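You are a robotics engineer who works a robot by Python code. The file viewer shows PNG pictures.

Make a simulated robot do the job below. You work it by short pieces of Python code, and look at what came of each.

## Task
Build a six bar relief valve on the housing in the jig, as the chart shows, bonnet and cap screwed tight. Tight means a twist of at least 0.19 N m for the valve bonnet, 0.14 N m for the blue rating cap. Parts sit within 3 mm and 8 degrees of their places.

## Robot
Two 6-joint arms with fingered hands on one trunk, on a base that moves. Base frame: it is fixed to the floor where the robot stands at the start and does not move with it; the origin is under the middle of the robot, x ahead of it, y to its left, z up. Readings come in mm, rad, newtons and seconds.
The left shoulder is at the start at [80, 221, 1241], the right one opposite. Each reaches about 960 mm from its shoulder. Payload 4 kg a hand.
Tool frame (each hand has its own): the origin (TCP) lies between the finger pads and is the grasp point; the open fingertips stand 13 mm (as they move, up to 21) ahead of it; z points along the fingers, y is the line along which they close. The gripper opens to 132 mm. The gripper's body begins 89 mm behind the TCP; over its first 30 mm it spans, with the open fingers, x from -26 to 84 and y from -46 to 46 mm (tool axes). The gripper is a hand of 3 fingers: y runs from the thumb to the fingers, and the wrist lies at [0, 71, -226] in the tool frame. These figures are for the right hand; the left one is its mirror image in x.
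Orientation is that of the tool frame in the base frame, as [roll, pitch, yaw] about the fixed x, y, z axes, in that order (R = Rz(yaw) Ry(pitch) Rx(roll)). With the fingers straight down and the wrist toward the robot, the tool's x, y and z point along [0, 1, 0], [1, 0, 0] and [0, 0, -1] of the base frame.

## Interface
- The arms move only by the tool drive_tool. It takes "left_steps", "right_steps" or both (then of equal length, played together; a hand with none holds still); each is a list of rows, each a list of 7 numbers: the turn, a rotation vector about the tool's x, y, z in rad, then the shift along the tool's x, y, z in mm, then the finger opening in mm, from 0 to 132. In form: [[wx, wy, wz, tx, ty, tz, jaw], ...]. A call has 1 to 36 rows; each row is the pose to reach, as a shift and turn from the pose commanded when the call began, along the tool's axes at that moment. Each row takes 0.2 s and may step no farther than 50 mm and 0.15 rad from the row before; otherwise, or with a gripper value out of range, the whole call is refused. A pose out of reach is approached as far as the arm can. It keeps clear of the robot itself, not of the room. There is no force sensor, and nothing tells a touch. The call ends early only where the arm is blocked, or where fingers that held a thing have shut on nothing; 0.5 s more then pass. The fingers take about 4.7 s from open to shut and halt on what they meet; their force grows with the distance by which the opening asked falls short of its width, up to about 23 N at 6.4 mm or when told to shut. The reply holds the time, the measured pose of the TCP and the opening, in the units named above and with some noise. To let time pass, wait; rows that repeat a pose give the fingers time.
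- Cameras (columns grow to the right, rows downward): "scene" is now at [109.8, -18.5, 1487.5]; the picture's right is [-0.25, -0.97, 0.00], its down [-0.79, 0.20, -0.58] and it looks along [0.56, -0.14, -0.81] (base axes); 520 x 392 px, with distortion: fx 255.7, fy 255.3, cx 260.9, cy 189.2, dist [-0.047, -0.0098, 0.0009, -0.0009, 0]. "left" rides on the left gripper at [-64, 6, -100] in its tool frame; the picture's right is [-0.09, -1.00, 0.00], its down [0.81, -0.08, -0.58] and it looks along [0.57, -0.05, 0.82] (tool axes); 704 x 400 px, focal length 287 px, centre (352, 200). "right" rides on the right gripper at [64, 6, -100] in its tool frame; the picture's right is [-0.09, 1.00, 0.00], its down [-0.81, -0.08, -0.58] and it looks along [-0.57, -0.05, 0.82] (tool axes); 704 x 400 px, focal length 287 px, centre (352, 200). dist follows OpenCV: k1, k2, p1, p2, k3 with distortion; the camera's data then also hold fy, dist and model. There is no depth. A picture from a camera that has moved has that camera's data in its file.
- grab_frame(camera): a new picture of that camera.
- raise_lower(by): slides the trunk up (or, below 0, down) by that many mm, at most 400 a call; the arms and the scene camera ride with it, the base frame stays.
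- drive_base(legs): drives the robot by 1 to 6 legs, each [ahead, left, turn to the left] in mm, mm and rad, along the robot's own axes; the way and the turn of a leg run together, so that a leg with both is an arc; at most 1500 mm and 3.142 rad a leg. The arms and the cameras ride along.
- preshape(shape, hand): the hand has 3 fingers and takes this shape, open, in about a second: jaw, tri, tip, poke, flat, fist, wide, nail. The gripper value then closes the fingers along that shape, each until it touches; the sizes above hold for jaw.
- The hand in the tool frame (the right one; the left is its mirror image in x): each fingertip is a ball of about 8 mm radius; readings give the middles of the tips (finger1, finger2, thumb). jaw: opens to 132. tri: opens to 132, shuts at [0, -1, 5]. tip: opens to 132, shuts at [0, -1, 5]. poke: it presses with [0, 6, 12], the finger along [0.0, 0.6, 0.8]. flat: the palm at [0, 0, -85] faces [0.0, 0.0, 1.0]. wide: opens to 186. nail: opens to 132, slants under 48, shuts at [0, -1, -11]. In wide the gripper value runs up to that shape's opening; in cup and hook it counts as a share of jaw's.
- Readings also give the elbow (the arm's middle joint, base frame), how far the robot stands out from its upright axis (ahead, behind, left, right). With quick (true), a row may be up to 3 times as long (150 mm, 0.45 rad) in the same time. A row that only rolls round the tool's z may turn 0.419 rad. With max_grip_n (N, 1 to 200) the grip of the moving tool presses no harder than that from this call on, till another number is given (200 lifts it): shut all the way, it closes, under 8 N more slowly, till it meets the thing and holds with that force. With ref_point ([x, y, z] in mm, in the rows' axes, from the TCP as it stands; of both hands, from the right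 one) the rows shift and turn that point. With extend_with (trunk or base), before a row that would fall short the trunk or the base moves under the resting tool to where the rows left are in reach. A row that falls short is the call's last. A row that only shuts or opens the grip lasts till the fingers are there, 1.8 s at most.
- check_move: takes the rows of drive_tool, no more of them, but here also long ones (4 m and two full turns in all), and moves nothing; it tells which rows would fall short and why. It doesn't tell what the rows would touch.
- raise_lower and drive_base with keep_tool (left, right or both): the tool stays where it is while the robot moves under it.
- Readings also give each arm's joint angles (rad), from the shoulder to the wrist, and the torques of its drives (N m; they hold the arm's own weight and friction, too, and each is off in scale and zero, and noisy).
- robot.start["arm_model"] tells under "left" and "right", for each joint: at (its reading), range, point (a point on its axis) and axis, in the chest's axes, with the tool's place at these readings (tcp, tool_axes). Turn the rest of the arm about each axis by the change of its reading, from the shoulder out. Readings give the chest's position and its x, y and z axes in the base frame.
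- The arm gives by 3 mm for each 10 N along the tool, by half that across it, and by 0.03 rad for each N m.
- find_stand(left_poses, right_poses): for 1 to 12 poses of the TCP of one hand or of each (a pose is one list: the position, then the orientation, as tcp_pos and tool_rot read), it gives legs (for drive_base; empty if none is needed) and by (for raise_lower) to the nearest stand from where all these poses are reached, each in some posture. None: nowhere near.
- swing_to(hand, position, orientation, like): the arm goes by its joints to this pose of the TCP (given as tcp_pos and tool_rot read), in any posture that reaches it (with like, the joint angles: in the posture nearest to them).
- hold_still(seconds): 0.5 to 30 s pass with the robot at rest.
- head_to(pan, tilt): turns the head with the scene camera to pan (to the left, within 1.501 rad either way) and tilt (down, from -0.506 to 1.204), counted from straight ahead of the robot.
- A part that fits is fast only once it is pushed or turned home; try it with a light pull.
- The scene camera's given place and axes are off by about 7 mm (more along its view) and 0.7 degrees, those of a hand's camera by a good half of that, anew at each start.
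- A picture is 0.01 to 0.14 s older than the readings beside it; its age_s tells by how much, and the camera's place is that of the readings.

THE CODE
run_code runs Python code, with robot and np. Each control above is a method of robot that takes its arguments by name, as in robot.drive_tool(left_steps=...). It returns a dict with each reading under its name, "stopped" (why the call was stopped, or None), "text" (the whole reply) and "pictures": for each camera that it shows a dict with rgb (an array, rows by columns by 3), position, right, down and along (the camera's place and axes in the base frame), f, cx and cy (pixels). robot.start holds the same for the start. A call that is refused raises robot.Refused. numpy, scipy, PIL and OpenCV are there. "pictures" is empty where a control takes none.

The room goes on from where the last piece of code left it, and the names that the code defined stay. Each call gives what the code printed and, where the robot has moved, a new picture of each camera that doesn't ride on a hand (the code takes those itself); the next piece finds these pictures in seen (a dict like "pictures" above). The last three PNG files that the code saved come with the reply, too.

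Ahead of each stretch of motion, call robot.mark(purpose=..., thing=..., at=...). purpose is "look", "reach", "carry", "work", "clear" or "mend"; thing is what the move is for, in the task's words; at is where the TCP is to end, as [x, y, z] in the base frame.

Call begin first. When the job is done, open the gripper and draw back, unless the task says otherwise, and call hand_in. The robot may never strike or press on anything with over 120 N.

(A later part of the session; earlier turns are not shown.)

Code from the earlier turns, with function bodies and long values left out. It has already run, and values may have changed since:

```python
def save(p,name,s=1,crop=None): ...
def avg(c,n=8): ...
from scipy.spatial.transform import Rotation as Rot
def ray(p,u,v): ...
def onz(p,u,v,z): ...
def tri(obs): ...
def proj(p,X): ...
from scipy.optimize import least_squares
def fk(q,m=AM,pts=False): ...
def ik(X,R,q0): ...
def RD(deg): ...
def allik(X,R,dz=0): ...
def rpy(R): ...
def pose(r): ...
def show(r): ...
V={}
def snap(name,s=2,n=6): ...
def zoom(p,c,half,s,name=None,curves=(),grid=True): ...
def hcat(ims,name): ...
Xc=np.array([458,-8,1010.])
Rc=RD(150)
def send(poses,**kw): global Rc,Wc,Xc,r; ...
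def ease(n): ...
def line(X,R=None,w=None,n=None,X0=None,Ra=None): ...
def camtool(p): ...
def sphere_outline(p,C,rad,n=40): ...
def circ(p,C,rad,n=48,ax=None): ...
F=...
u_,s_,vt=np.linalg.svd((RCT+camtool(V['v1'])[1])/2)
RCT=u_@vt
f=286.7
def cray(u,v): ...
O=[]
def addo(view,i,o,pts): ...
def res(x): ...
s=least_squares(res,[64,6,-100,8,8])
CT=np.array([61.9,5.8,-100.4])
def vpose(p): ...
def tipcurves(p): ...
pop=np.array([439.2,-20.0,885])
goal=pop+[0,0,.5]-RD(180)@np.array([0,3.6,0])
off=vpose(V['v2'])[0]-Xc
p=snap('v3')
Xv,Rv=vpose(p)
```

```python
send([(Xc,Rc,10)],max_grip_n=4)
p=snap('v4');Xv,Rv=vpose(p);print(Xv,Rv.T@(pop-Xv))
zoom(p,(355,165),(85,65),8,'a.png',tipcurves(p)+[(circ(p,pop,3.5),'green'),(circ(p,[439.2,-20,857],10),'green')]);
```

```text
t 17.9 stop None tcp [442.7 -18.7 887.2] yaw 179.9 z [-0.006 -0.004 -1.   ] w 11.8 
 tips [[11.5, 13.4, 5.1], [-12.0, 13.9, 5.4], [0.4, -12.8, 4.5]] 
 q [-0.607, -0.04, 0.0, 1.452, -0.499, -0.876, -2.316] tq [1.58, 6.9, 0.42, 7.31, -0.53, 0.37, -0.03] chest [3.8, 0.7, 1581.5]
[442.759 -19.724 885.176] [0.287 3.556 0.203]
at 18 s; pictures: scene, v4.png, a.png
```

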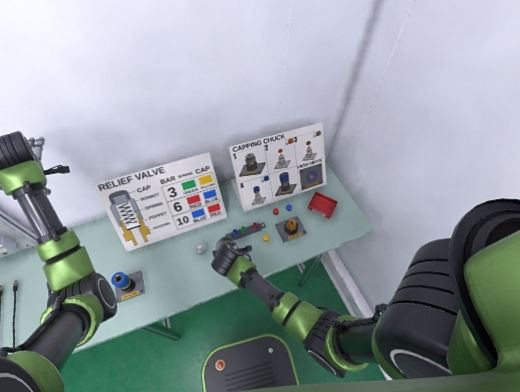

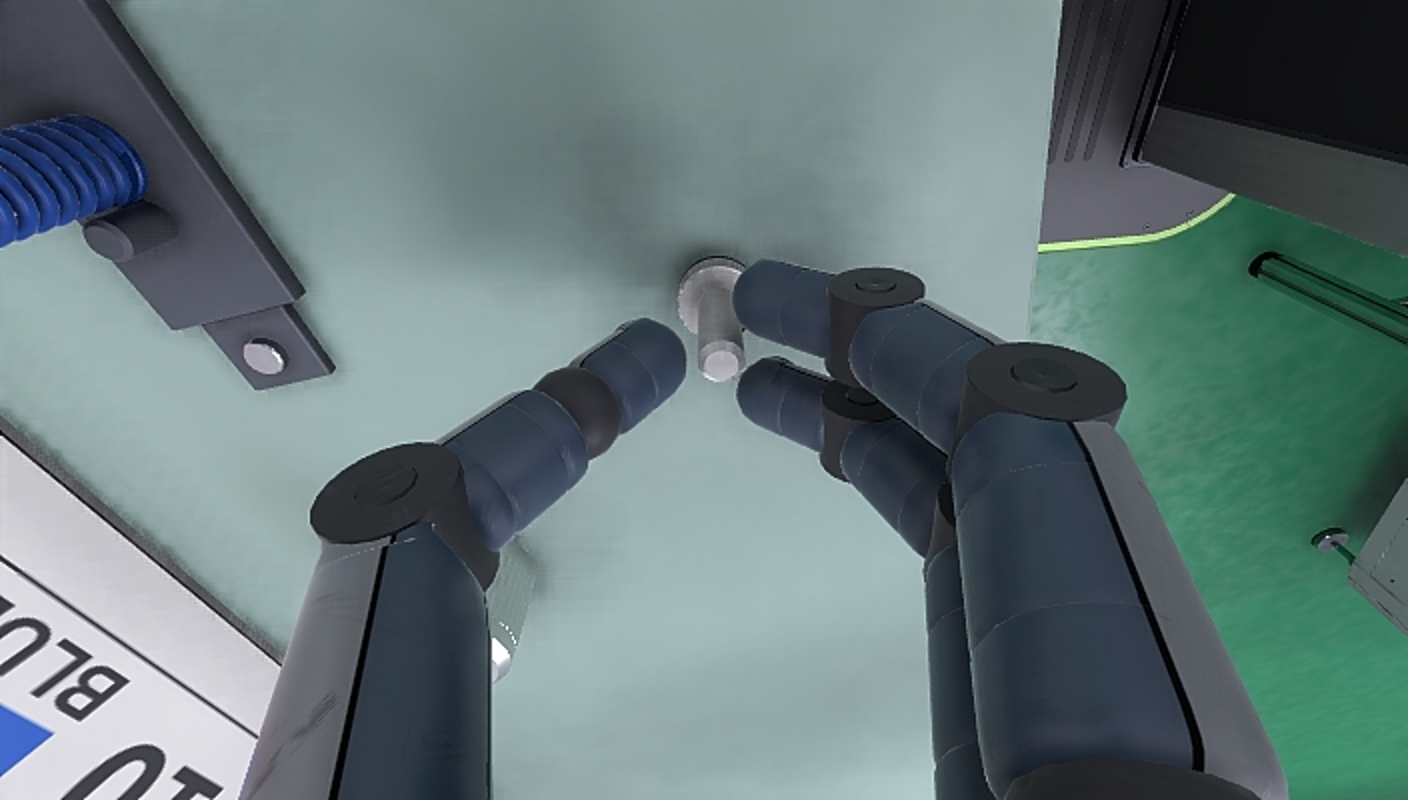

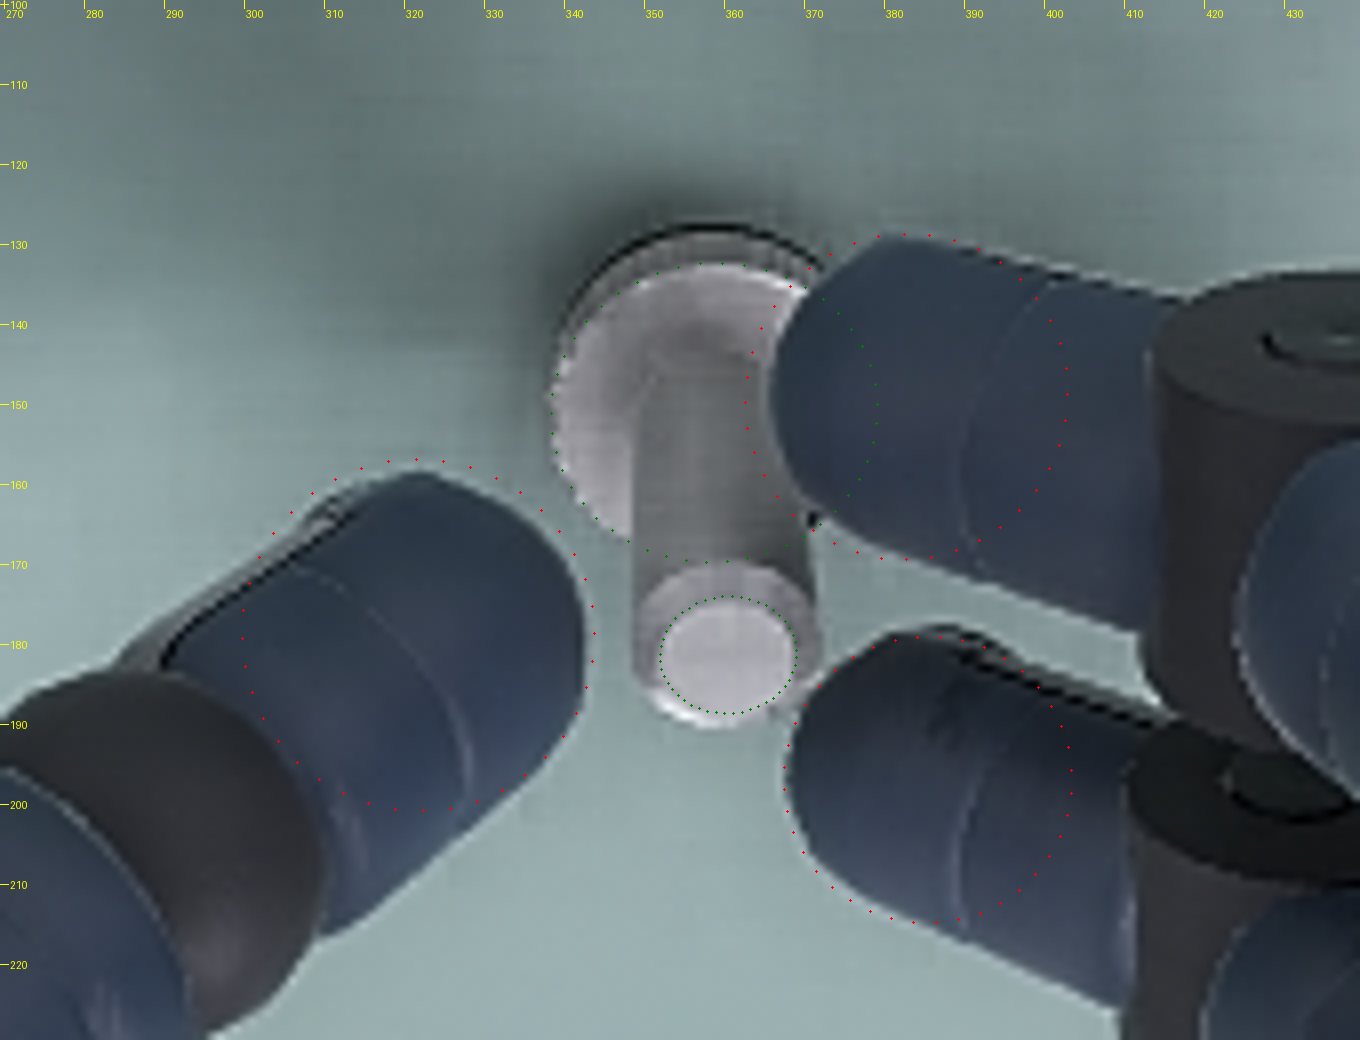

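```python
send([(Xc,Rc,0)],max_grip_n=4)
p=snap('v5');Xv,Rv=vpose(p);print(Xv,Rv.T@(pop-Xv))
zoom(p,(355,165),(85,65),8,'a.png',tipcurves(p)+[(circ(p,pop,3.5),'green'),(circ(p,[439.2,-20,857],10),'green')]);
```

```text
t 18.9 stop None tcp [442.8 -18.7 887.2] yaw 179.9 z [-0.006 -0.004 -1.   ] w 0.0 
 tips [[11.7, 4.8, 5.3], [-12.2, 5.5, 4.9], [0.0, -7.2, 4.4]] 
 q [-0.607, -0.04, 0.0, 1.452, -0.499, -0.876, -2.316] tq [1.55, 7.25, 0.36, 8.05, -0.55, 0.43, 0.01] chest [3.8, 0.7, 1581.5]
[442.759 -19.724 885.176] [0.287 3.556 0.203]
at 19 s; pictures: scene, v5.png, a.png
```

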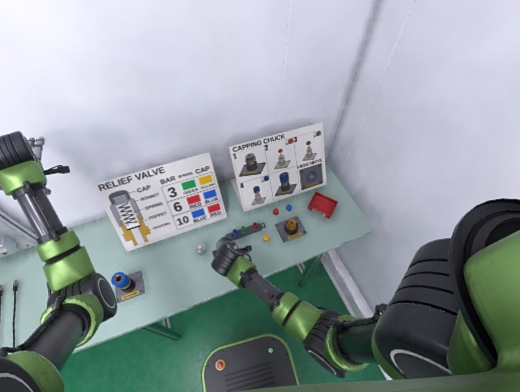

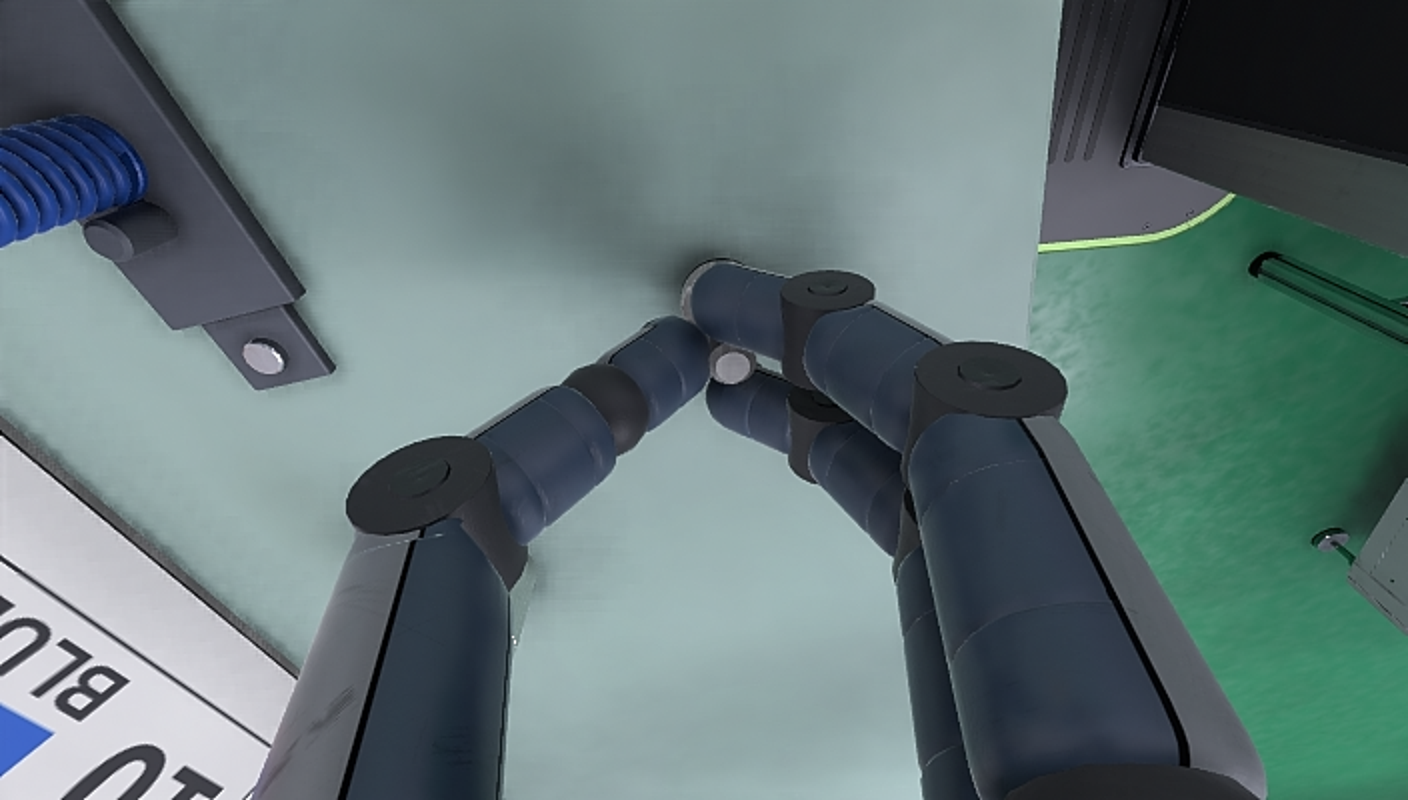

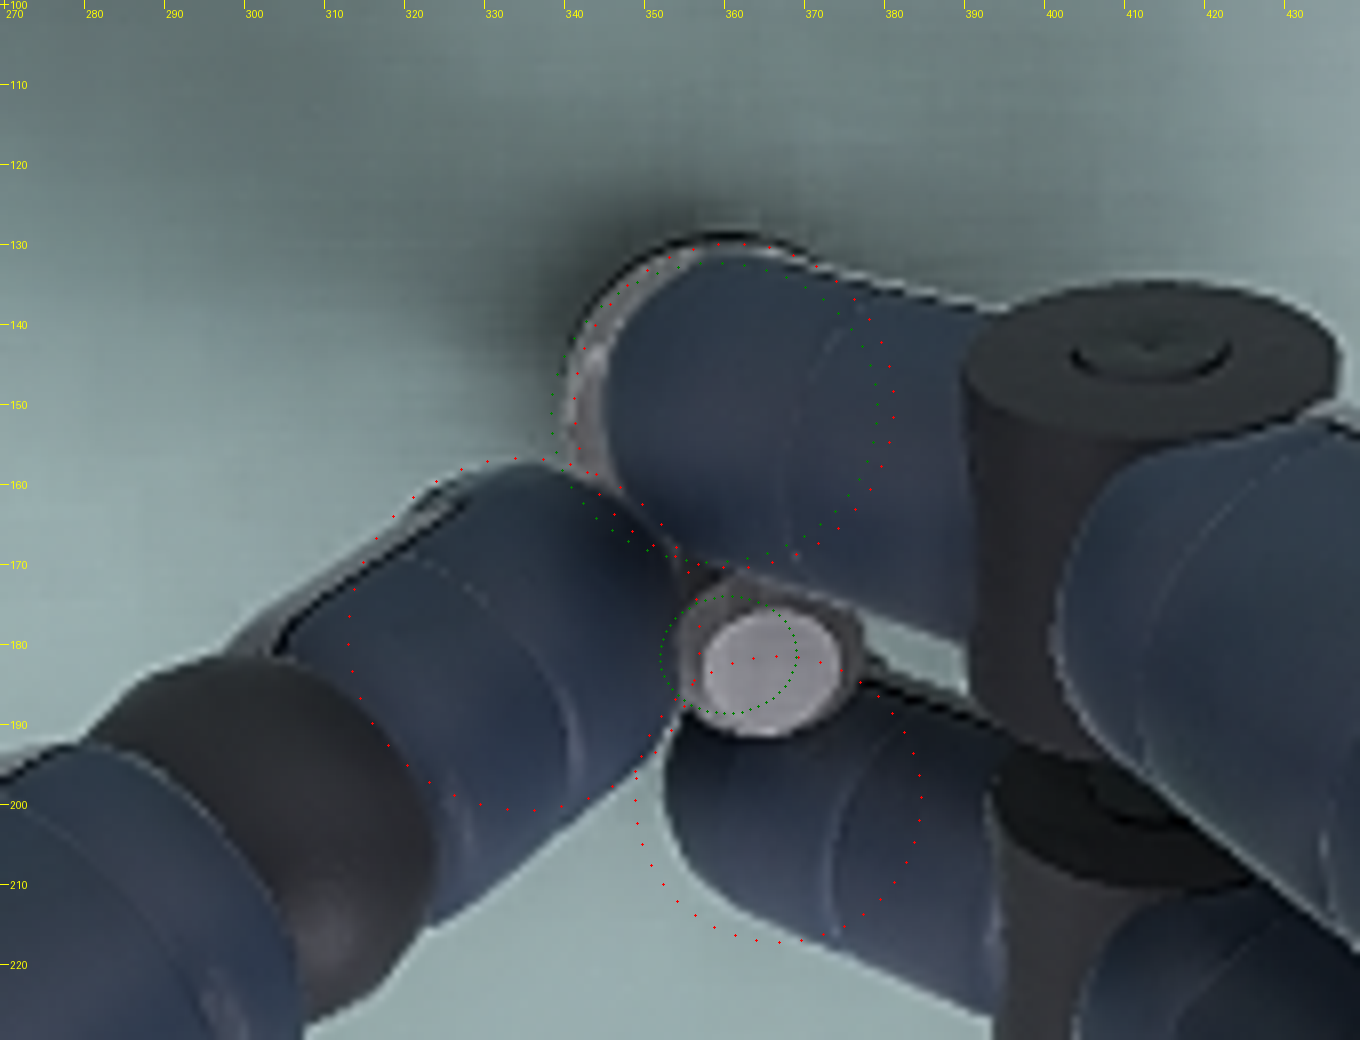

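```python
robot.mark(purpose="carry",thing="poppet",at=(Xc+[0,0,7]).tolist())
send(line(Xc+[0,0,7],n=3))
p=snap('v6');Xv,Rv=vpose(p);print(Xv,Rv.T@(pop-Xv))
zoom(p,(355,165),(85,65),8,'a.png',[(circ(p,pop,3.5),'green'),(circ(p,[439.2,-20,857],10),'green')]);
```

```text
t 20.0 stop None tcp [441.9 -18.7 892.2] yaw 179.9 z [-0.006 -0.002 -1.   ] w 0.0 
 tips [[12.3, 2.8, 3.6], [-12.4, 3.5, 3.5], [0.5, -6.0, 3.1]] 
 q [-0.607, -0.047, 0.0, 1.478, -0.492, -0.894, -2.327] tq [1.02, 6.69, 0.17, 8.22, -0.49, 0.36, -0.04] chest [3.7, 0.7, 1581.5]
[442.449 -21.438 891.165] [-1.455  3.219  6.177]
at 20 s; pictures: scene, v6.png, a.png
```

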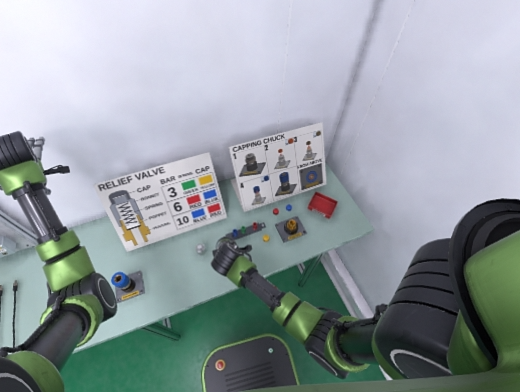

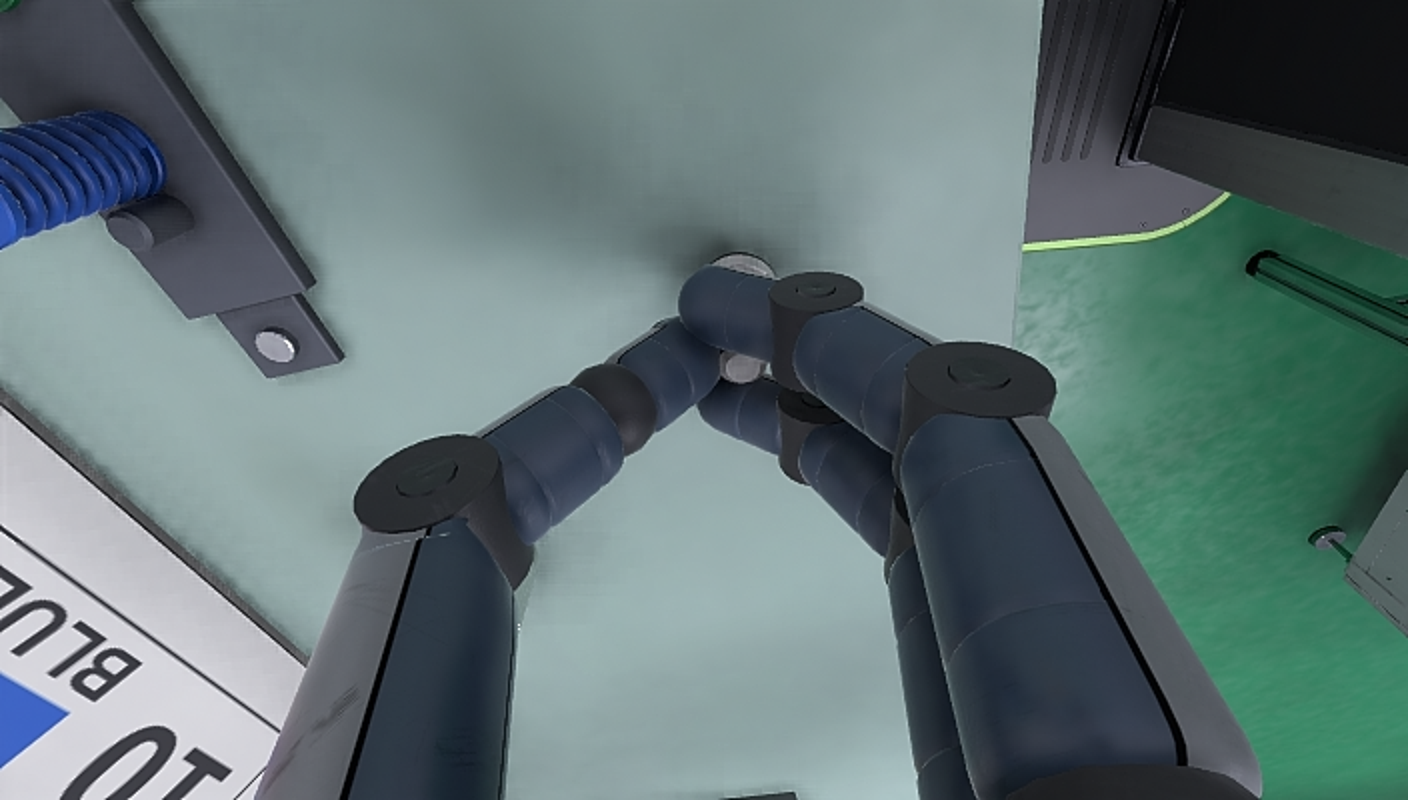

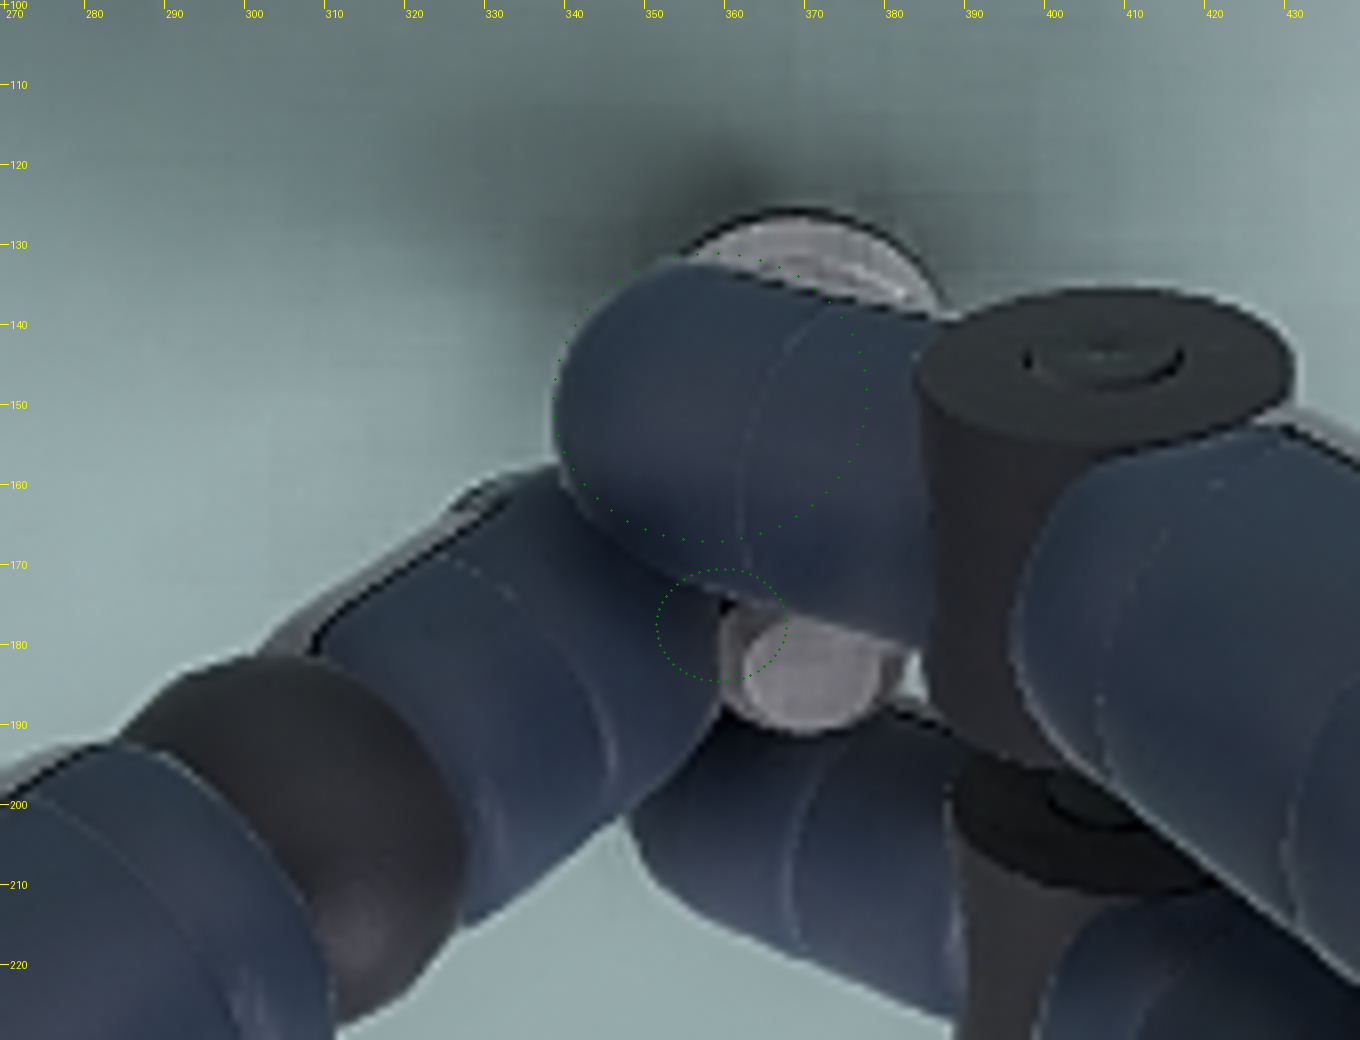

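```python
robot.mark(purpose="carry",thing="poppet",at=[462,-110,900])
send(line([462,-110,900],RD(166),n=9))
p=snap('v7');Xv,Rv=vpose(p);print(Xv)
zoom(p,(355,165),(85,65),8,'a.png');
```

```text
t 22.3 stop None tcp [ 461.6 -110.2  899.7] yaw 165.9 z [ 0.002  0.001 -1.   ] w 0.0 
 tips [[12.3, 2.8, 3.6], [-12.4, 3.5, 3.5], [0.5, -6.0, 3.1]] 
 q [-0.389, -0.101, 0.0, 1.557, -0.497, -0.922, -2.313] tq [1.58, 6.3, -0.08, 7.47, -0.63, 0.33, 0.03] chest [3.7, 0.5, 1581.5]
[ 461.936 -112.474  898.324]
at 22 s; pictures: scene, v7.png, a.png
```

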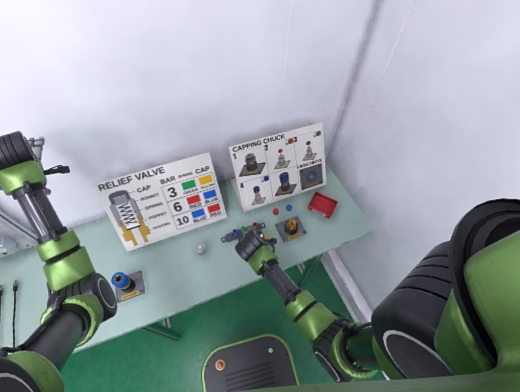

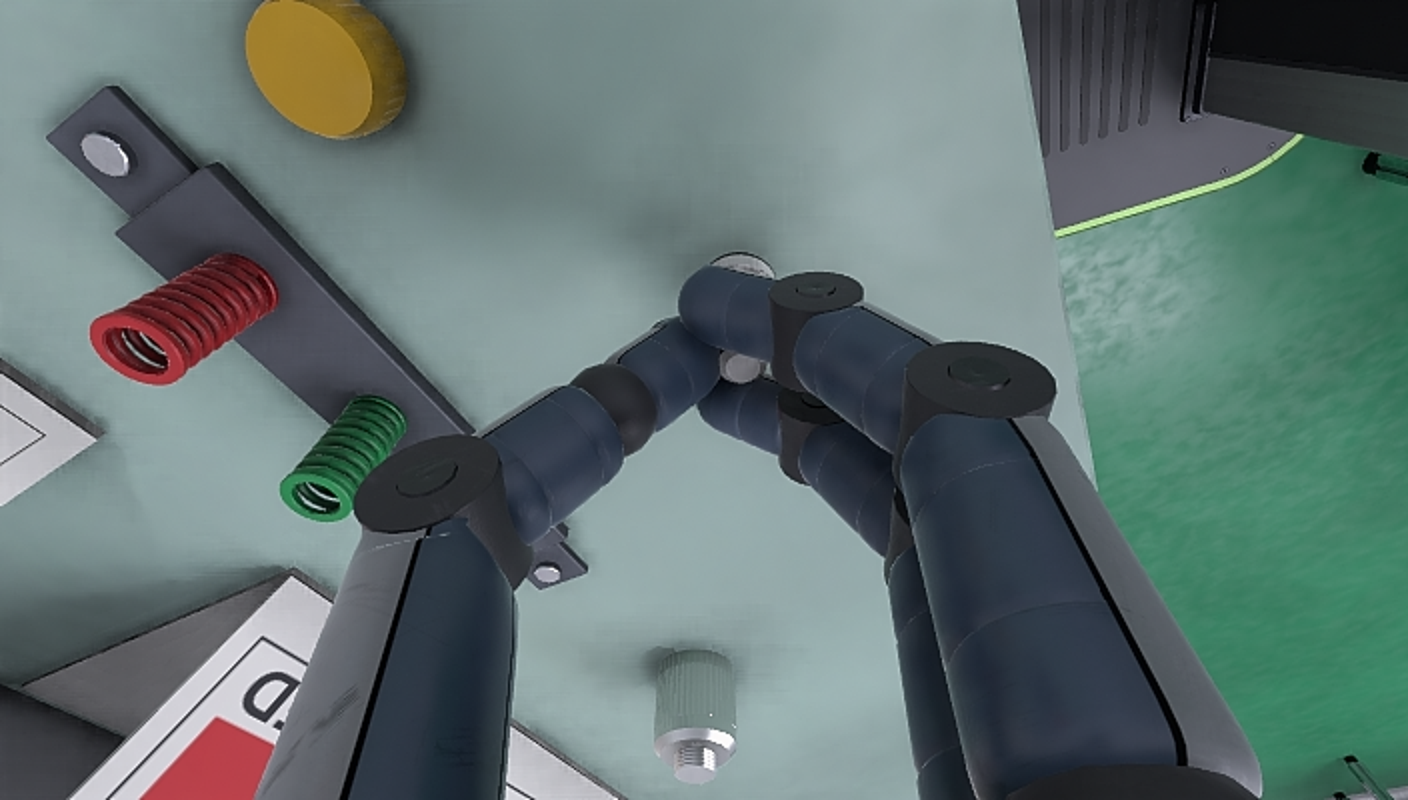

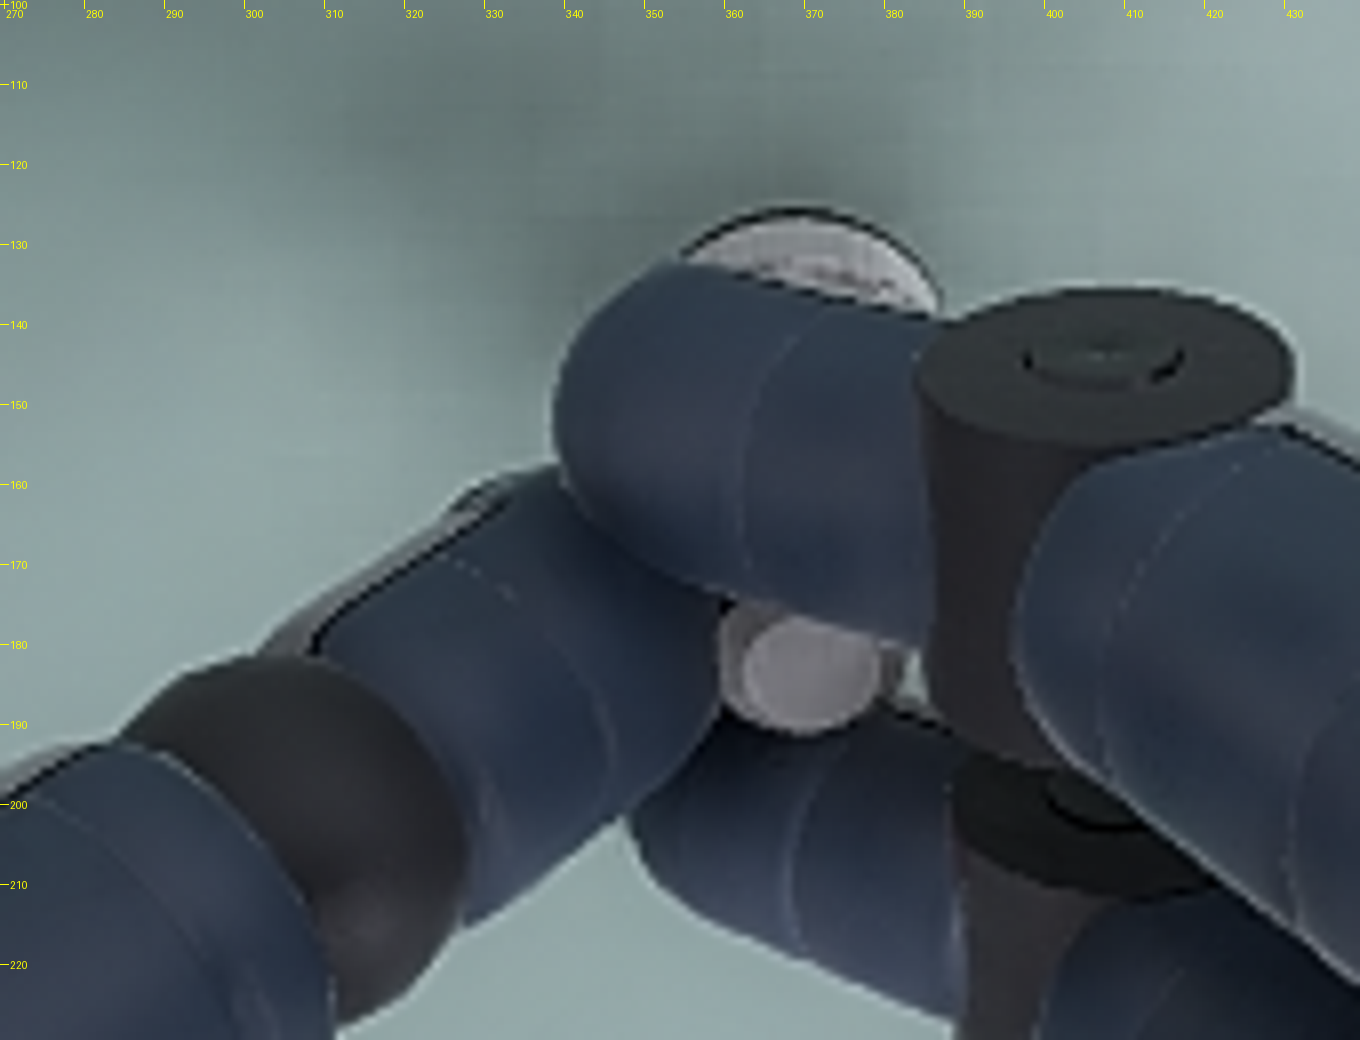

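```python
robot.mark(purpose="carry",thing="poppet",at=[502,-228,965])
send(line([502,-228,965],RD(120),n=12))
p=snap('v8');Xv,Rv=vpose(p);print(Xv)
```

```text
t 25.0 stop None tcp [ 503.4 -228.2  966. ] yaw 120.3 z [-0.002  0.001 -1.   ] w 0.0 
 tips [[12.3, 2.8, 3.6], [-12.4, 3.5, 3.5], [0.5, -6.0, 3.1]] 
 q [-0.134, 0.016, 0.0, 1.625, -0.649, -1.377, -1.922] tq [1.41, 9.1, 0.01, 7.18, -0.75, 0.14, 0.03] chest [4.7, 1.2, 1579.9]
[ 500.503 -230.886  963.639]
at 25 s; pictures: scene, v8.png
```

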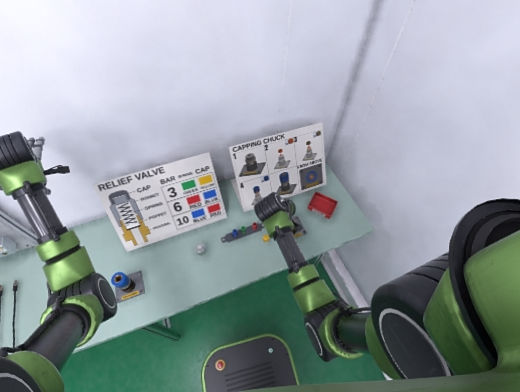

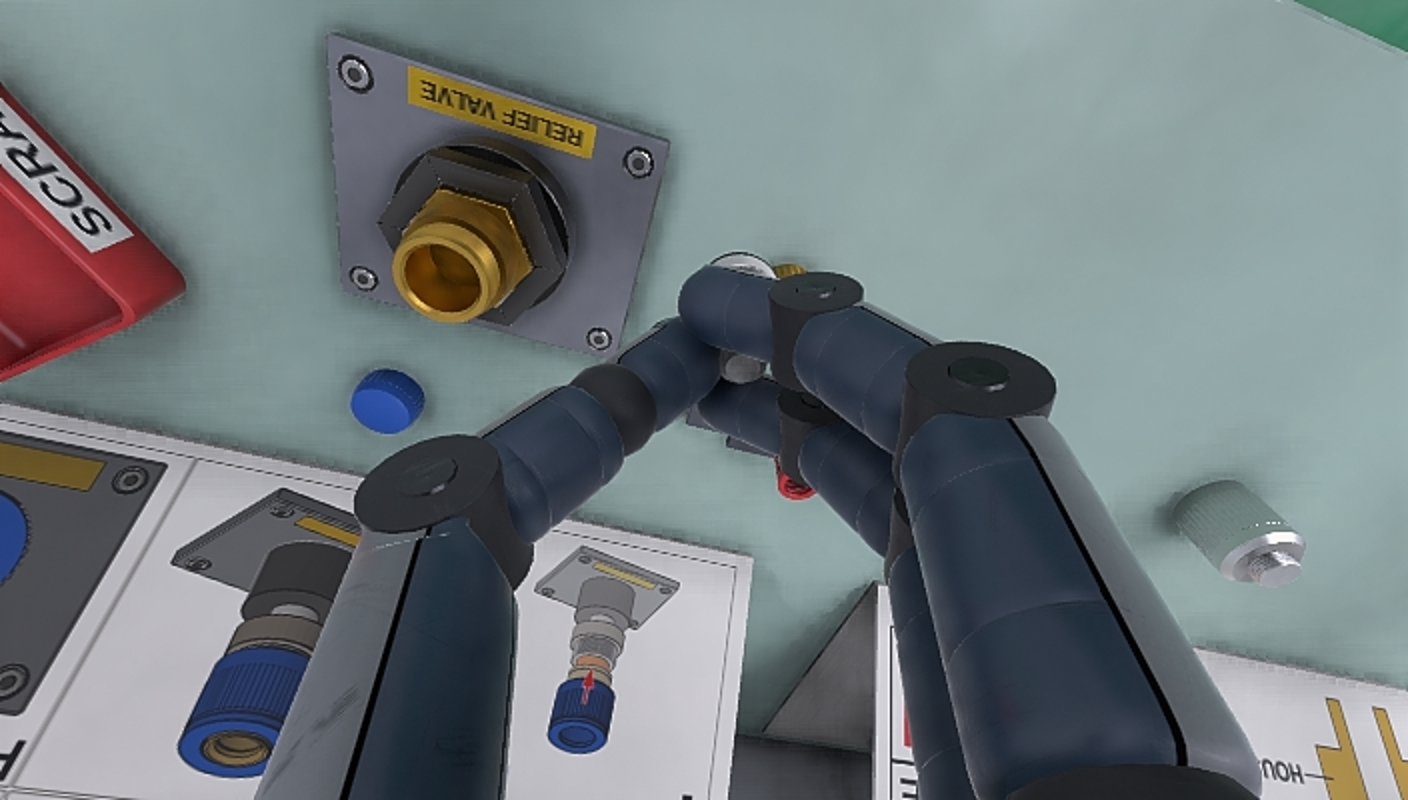

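```python
p=V['v8']
zoom(p,(245,100),(95,90),6,'a.png');zoom(p,(228,130),(45,40),13,'b.png')
sc=[onz(p,u/2-.25,v/2-.25,857) for u,v in [(354,73),(639,162),(599,339),(363,278)]]
print(sc,np.mean(sc,0))
for z in (900,905,910,915,920):print(onz(p,221.5,138.5,z))
print(tri([(V['v1'],342.4,221.3),(V['v7'],347.5,385),(V['v8'],642,286.5),(V['v2'],238,287)]))
```

```text
[array([ 508.154, -349.116,  857.   ]), array([ 495.171, -258.051,  857.   ]), array([ 566.273, -248.146,  857.   ]), array([ 579.074, -338.961,  857.   ])] [ 537.168 -298.568  857.   ]
[ 540.64  -299.744  900.   ]
[ 537.706 -298.439  905.   ]
[ 534.773 -297.135  910.   ]
[ 531.839 -295.83   915.   ]
[ 528.905 -294.525  920.   ]
(array([532.077,  80.839, 891.757]), [np.float64(0.6309478613833878), np.float64(1.9992173752072218), np.float64(2.3310391724451387), np.float64(2.0822382270041917)])
at 25 s; pictures: a.png, b.png
```

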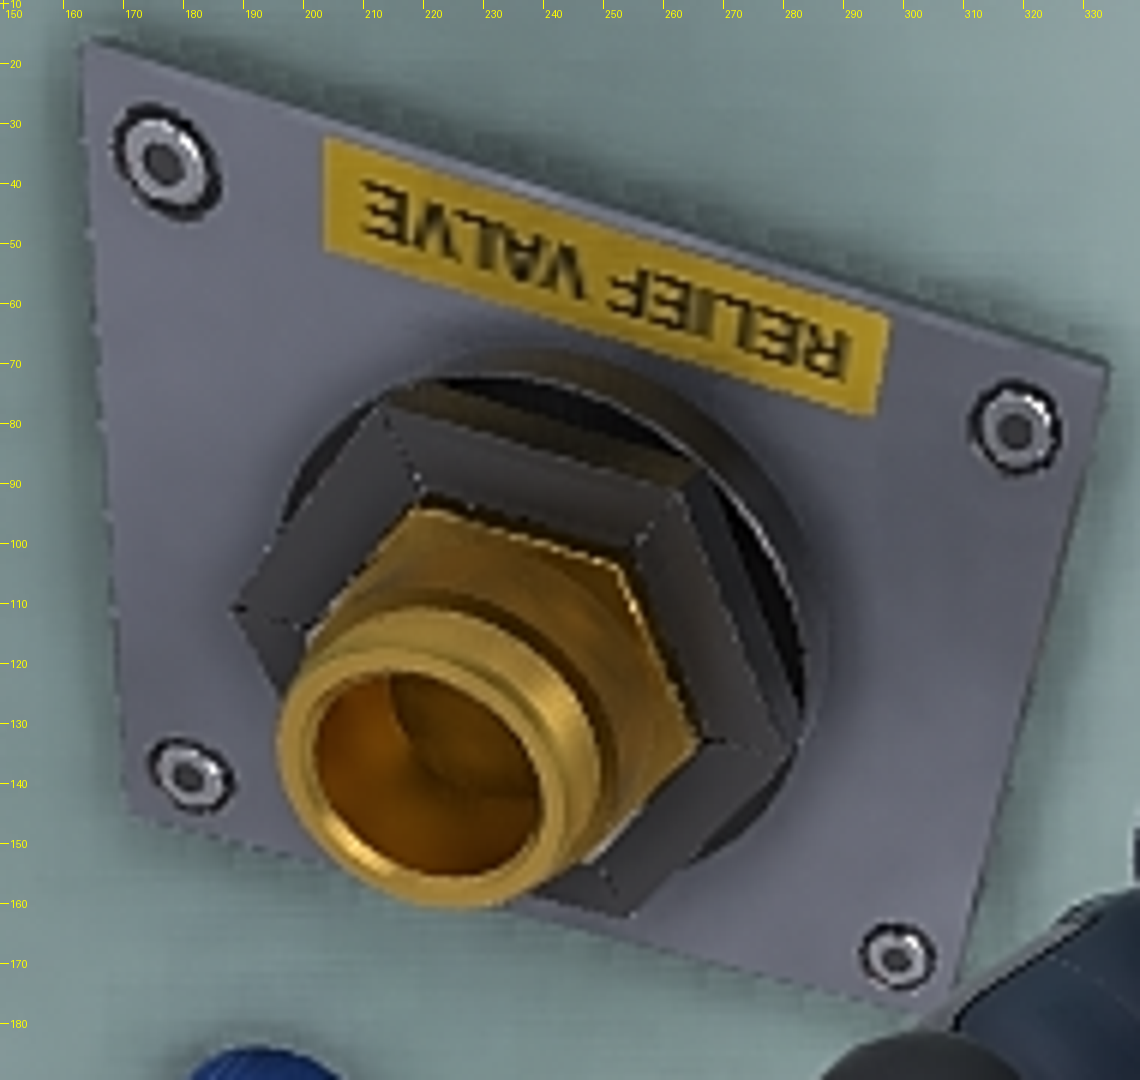

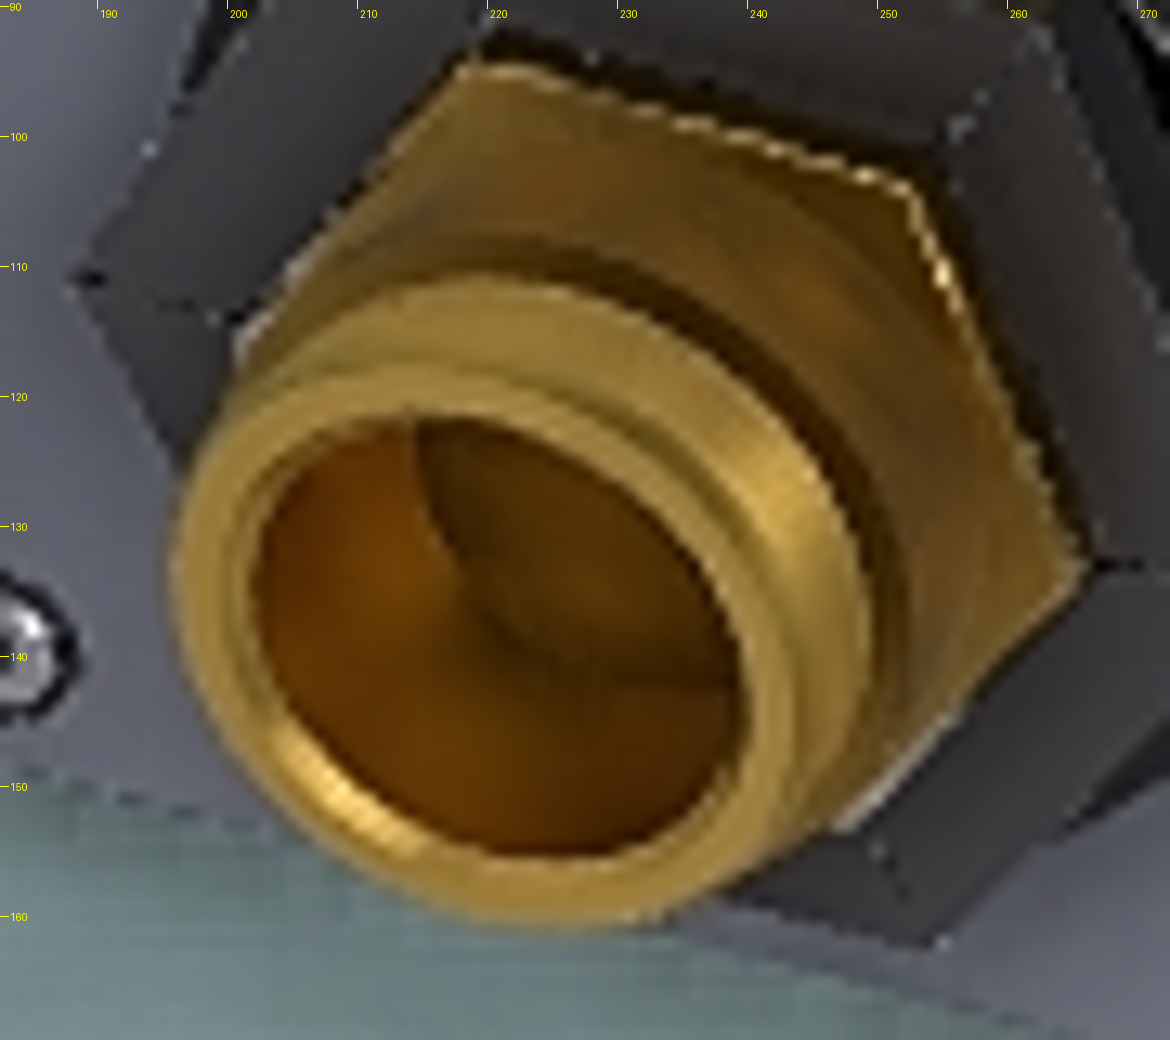

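```python
def fitc(p,pts,z):
    Q=np.array([onz(p,u,v,z)[:2] for u,v in pts])
    s=least_squares(lambda x:np.linalg.norm(Q-x[:2],axis=1)-x[2],[*Q.mean(0),10]);return s.x,np.abs(s.fun).max()
def zp(o,s,pts): return [(o[0]+x/s-.5,o[1]+y/s-.5) for x,y in pts]
p=V['v8']
rim8=zp((183,90),13,[(400,367),(280,395),(195,480),(170,580),(200,720),(300,845),(450,922),(560,932),(700,895),(775,810),(795,700),(750,560),(650,450),(530,387)])
bore8=zp((183,90),13,[(252,590),(280,700),(350,785),(450,843),(560,858),(680,825),(275,490)])
bot8=zp((183,90),13,[(415,440),(435,535),(490,615),(570,668),(680,690)])
thr8=zp((183,90),13,[(480,275),(620,305),(750,395),(840,520),(872,650),(350,300)])
for z in (904,906,908):print(z,fitc(p,rim8,z),fitc(p,bore8,z-1))
for z in (884,886,888,890):print(z,fitc(p,bot8,z))
for z in (898,900,902):print(z,fitc(p,thr8,z))
TC={'position':CT,'right':RCT[:,0],'down':RCT[:,1],'along':RCT[:,2],'f':f,'cx':352.,'cy':200.}
arc=zp((270,100),8,[(678,255),(720,225),(760,210),(800,206),(850,215),(900,245),(930,280),(943,305)])
arc3=zp((270,100),8,[(570,320),(600,270),(650,230),(715,213),(780,228),(840,270)])
print('ref',fitc(V['v3'],arc3,850))
for z in (34,35,36):
    Q=np.array([onz(TC,u,v,z)[:2] for u,v in arc])
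    print(z,least_squares(lambda x:np.linalg.norm(Q-x,axis=1)-10,[0,8]).x,onz(TC,371,183.3,z-35))
Q=np.array([onz(V['v3'],u,v,850)[:2] for u,v in arc3]);print(least_squares(lambda x:np.linalg.norm(Q-x,axis=1)-10,pop[:2]).x)
zoom(p,(355,165),(85,65),8,'a.png');
```

```text
904 (array([ 540.072, -299.383,   13.96 ]), np.float64(0.42234630258001005)) (array([ 539.687, -299.372,   10.86 ]), np.float64(0.24090795639651397))
906 (array([ 538.876, -298.852,   13.785]), np.float64(0.417073564523303)) (array([ 538.504, -298.845,   10.725]), np.float64(0.23791902394228437))
908 (array([ 537.681, -298.322,   13.611]), np.float64(0.4118008265341562)) (array([ 537.32 , -298.318,   10.59 ]), np.float64(0.23493009148076993))
884 (array([ 540.407, -299.991,   10.011]), np.float64(0.06258012477095853))
886 (array([ 539.34 , -299.512,    9.9  ]), np.float64(0.06188556179748517))
888 (array([ 538.274, -299.034,    9.789]), np.float64(0.061190998817689746))
890 (array([ 537.207, -298.556,    9.678]), np.float64(0.06049643583564901))
898 (array([ 538.385, -298.833,   14.684]), np.float64(0.11815098920122402))
900 (array([ 537.253, -298.328,   14.507]), np.float64(0.116729196334461))
902 (array([ 536.12 , -297.823,   14.331]), np.float64(0.11530740348946367))
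ref (array([439.122, -20.172,   9.724]), np.float64(0.10905091530661792))
34 [1.008 8.363] [-0.217  7.758 -1.   ]
35 [0.641 8.411] [-0.842  7.778  0.   ]
36 [0.274 8.458] [-1.467  7.797  1.   ]
[439.086 -19.833]
at 25 s; pictures: a.png
```

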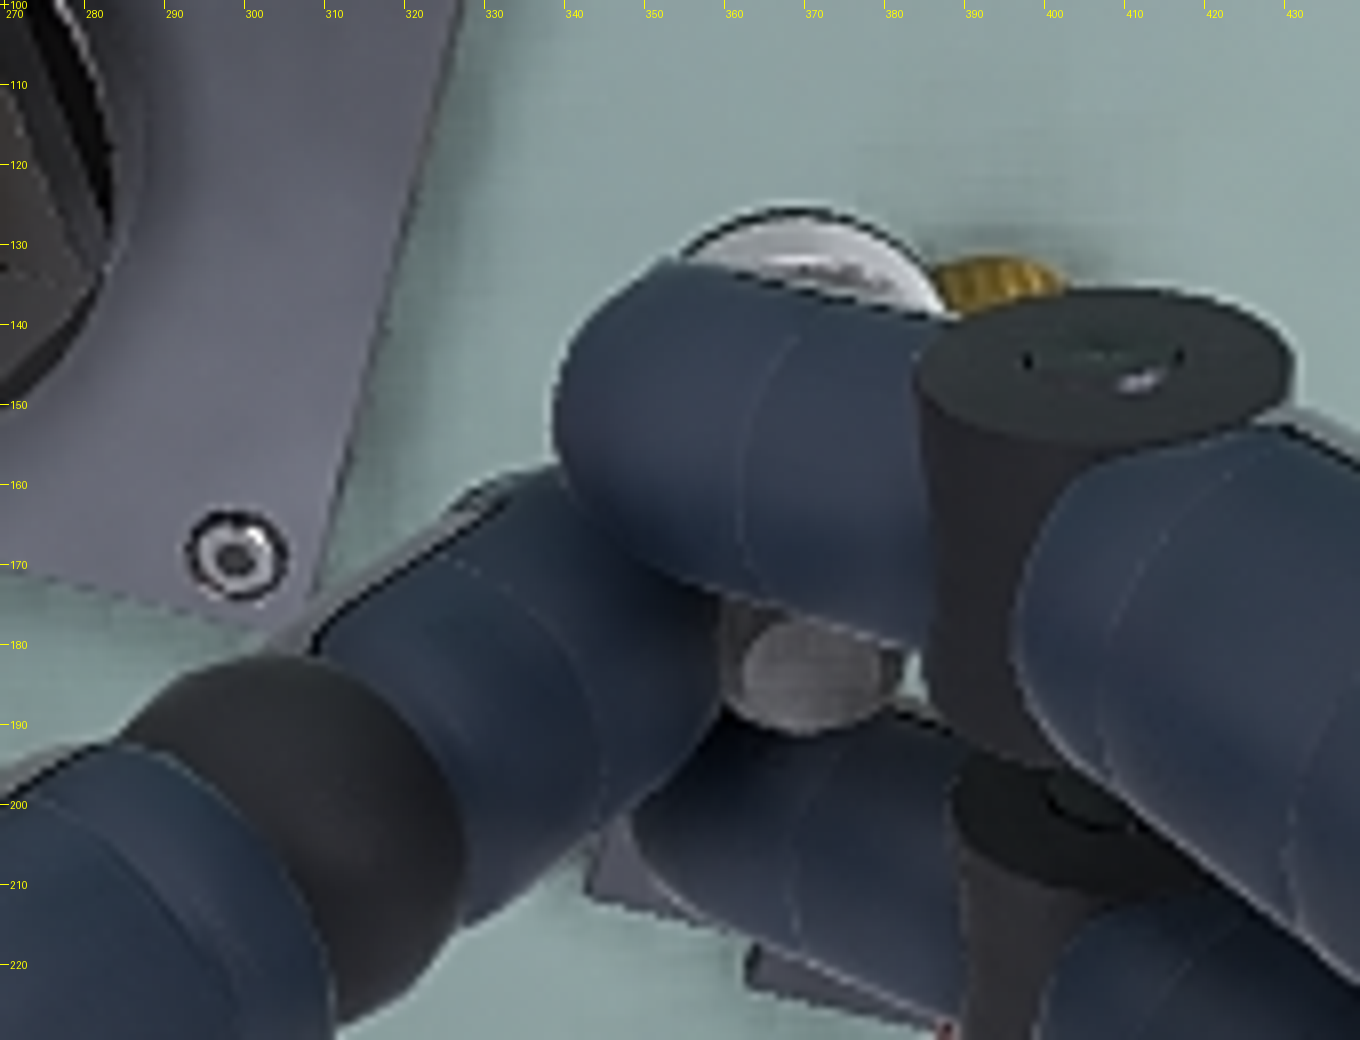

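```python
def align(ax_tool,yaw):
    a=np.array(ax_tool,float);a/=np.linalg.norm(a);v=np.cross(a,[0,0,1.])
    return RD(yaw)@Rot.from_rotvec(v).as_matrix()
Hc=np.array([537.3,-298.4,908.5])
pb=np.array([1.2,8.4,34]);Rp=align([1.3,.6,35],120)
off=vpose(V['v8'])[0]-Xc;print(off)
goal=Hc+[0,0,7]-Rp@pb-off
robot.mark(purpose="carry",thing="poppet",at=goal.tolist())
P=line(goal,Rp,n=10)
z0=Xc[2];P=[(np.r_[X[:2],z0+(goal[2]-z0)*s**2],R,w) for (X,R,w),s in zip(P,ease(10))]
send(P)
p=snap('v9');Xv,Rv=vpose(p);print(Xv+Rv@pb,Rv@np.array([1.3,.6,35])/35)
zoom(p,(365,125),(70,60),9,'a.png',[(circ(p,Hc,13.5),'green'),(circ(p,Hc-[0,0,8.5],14.5),'red')]);
```

```text
[-1.497 -2.886 -1.361]
t 27.4 stop None tcp [ 541.3 -302.9  951. ] yaw 119.7 z [ 0.039  0.006 -0.999] w 0.0 
 tips [[12.3, 2.8, 3.6], [-12.4, 3.5, 3.5], [0.5, -6.0, 3.1]] 
 q [0.052, 0.094, 0.0, 1.485, -0.614, -1.187, -2.009] tq [1.7, 10.45, -0.24, 7.81, -0.69, 0.4, -0.01] chest [4.8, 1.0, 1579.9]
[ 536.22  -296.308  915.552] [ 0.     0.002 -1.001]
at 27 s; pictures: scene, v9.png, a.png
```

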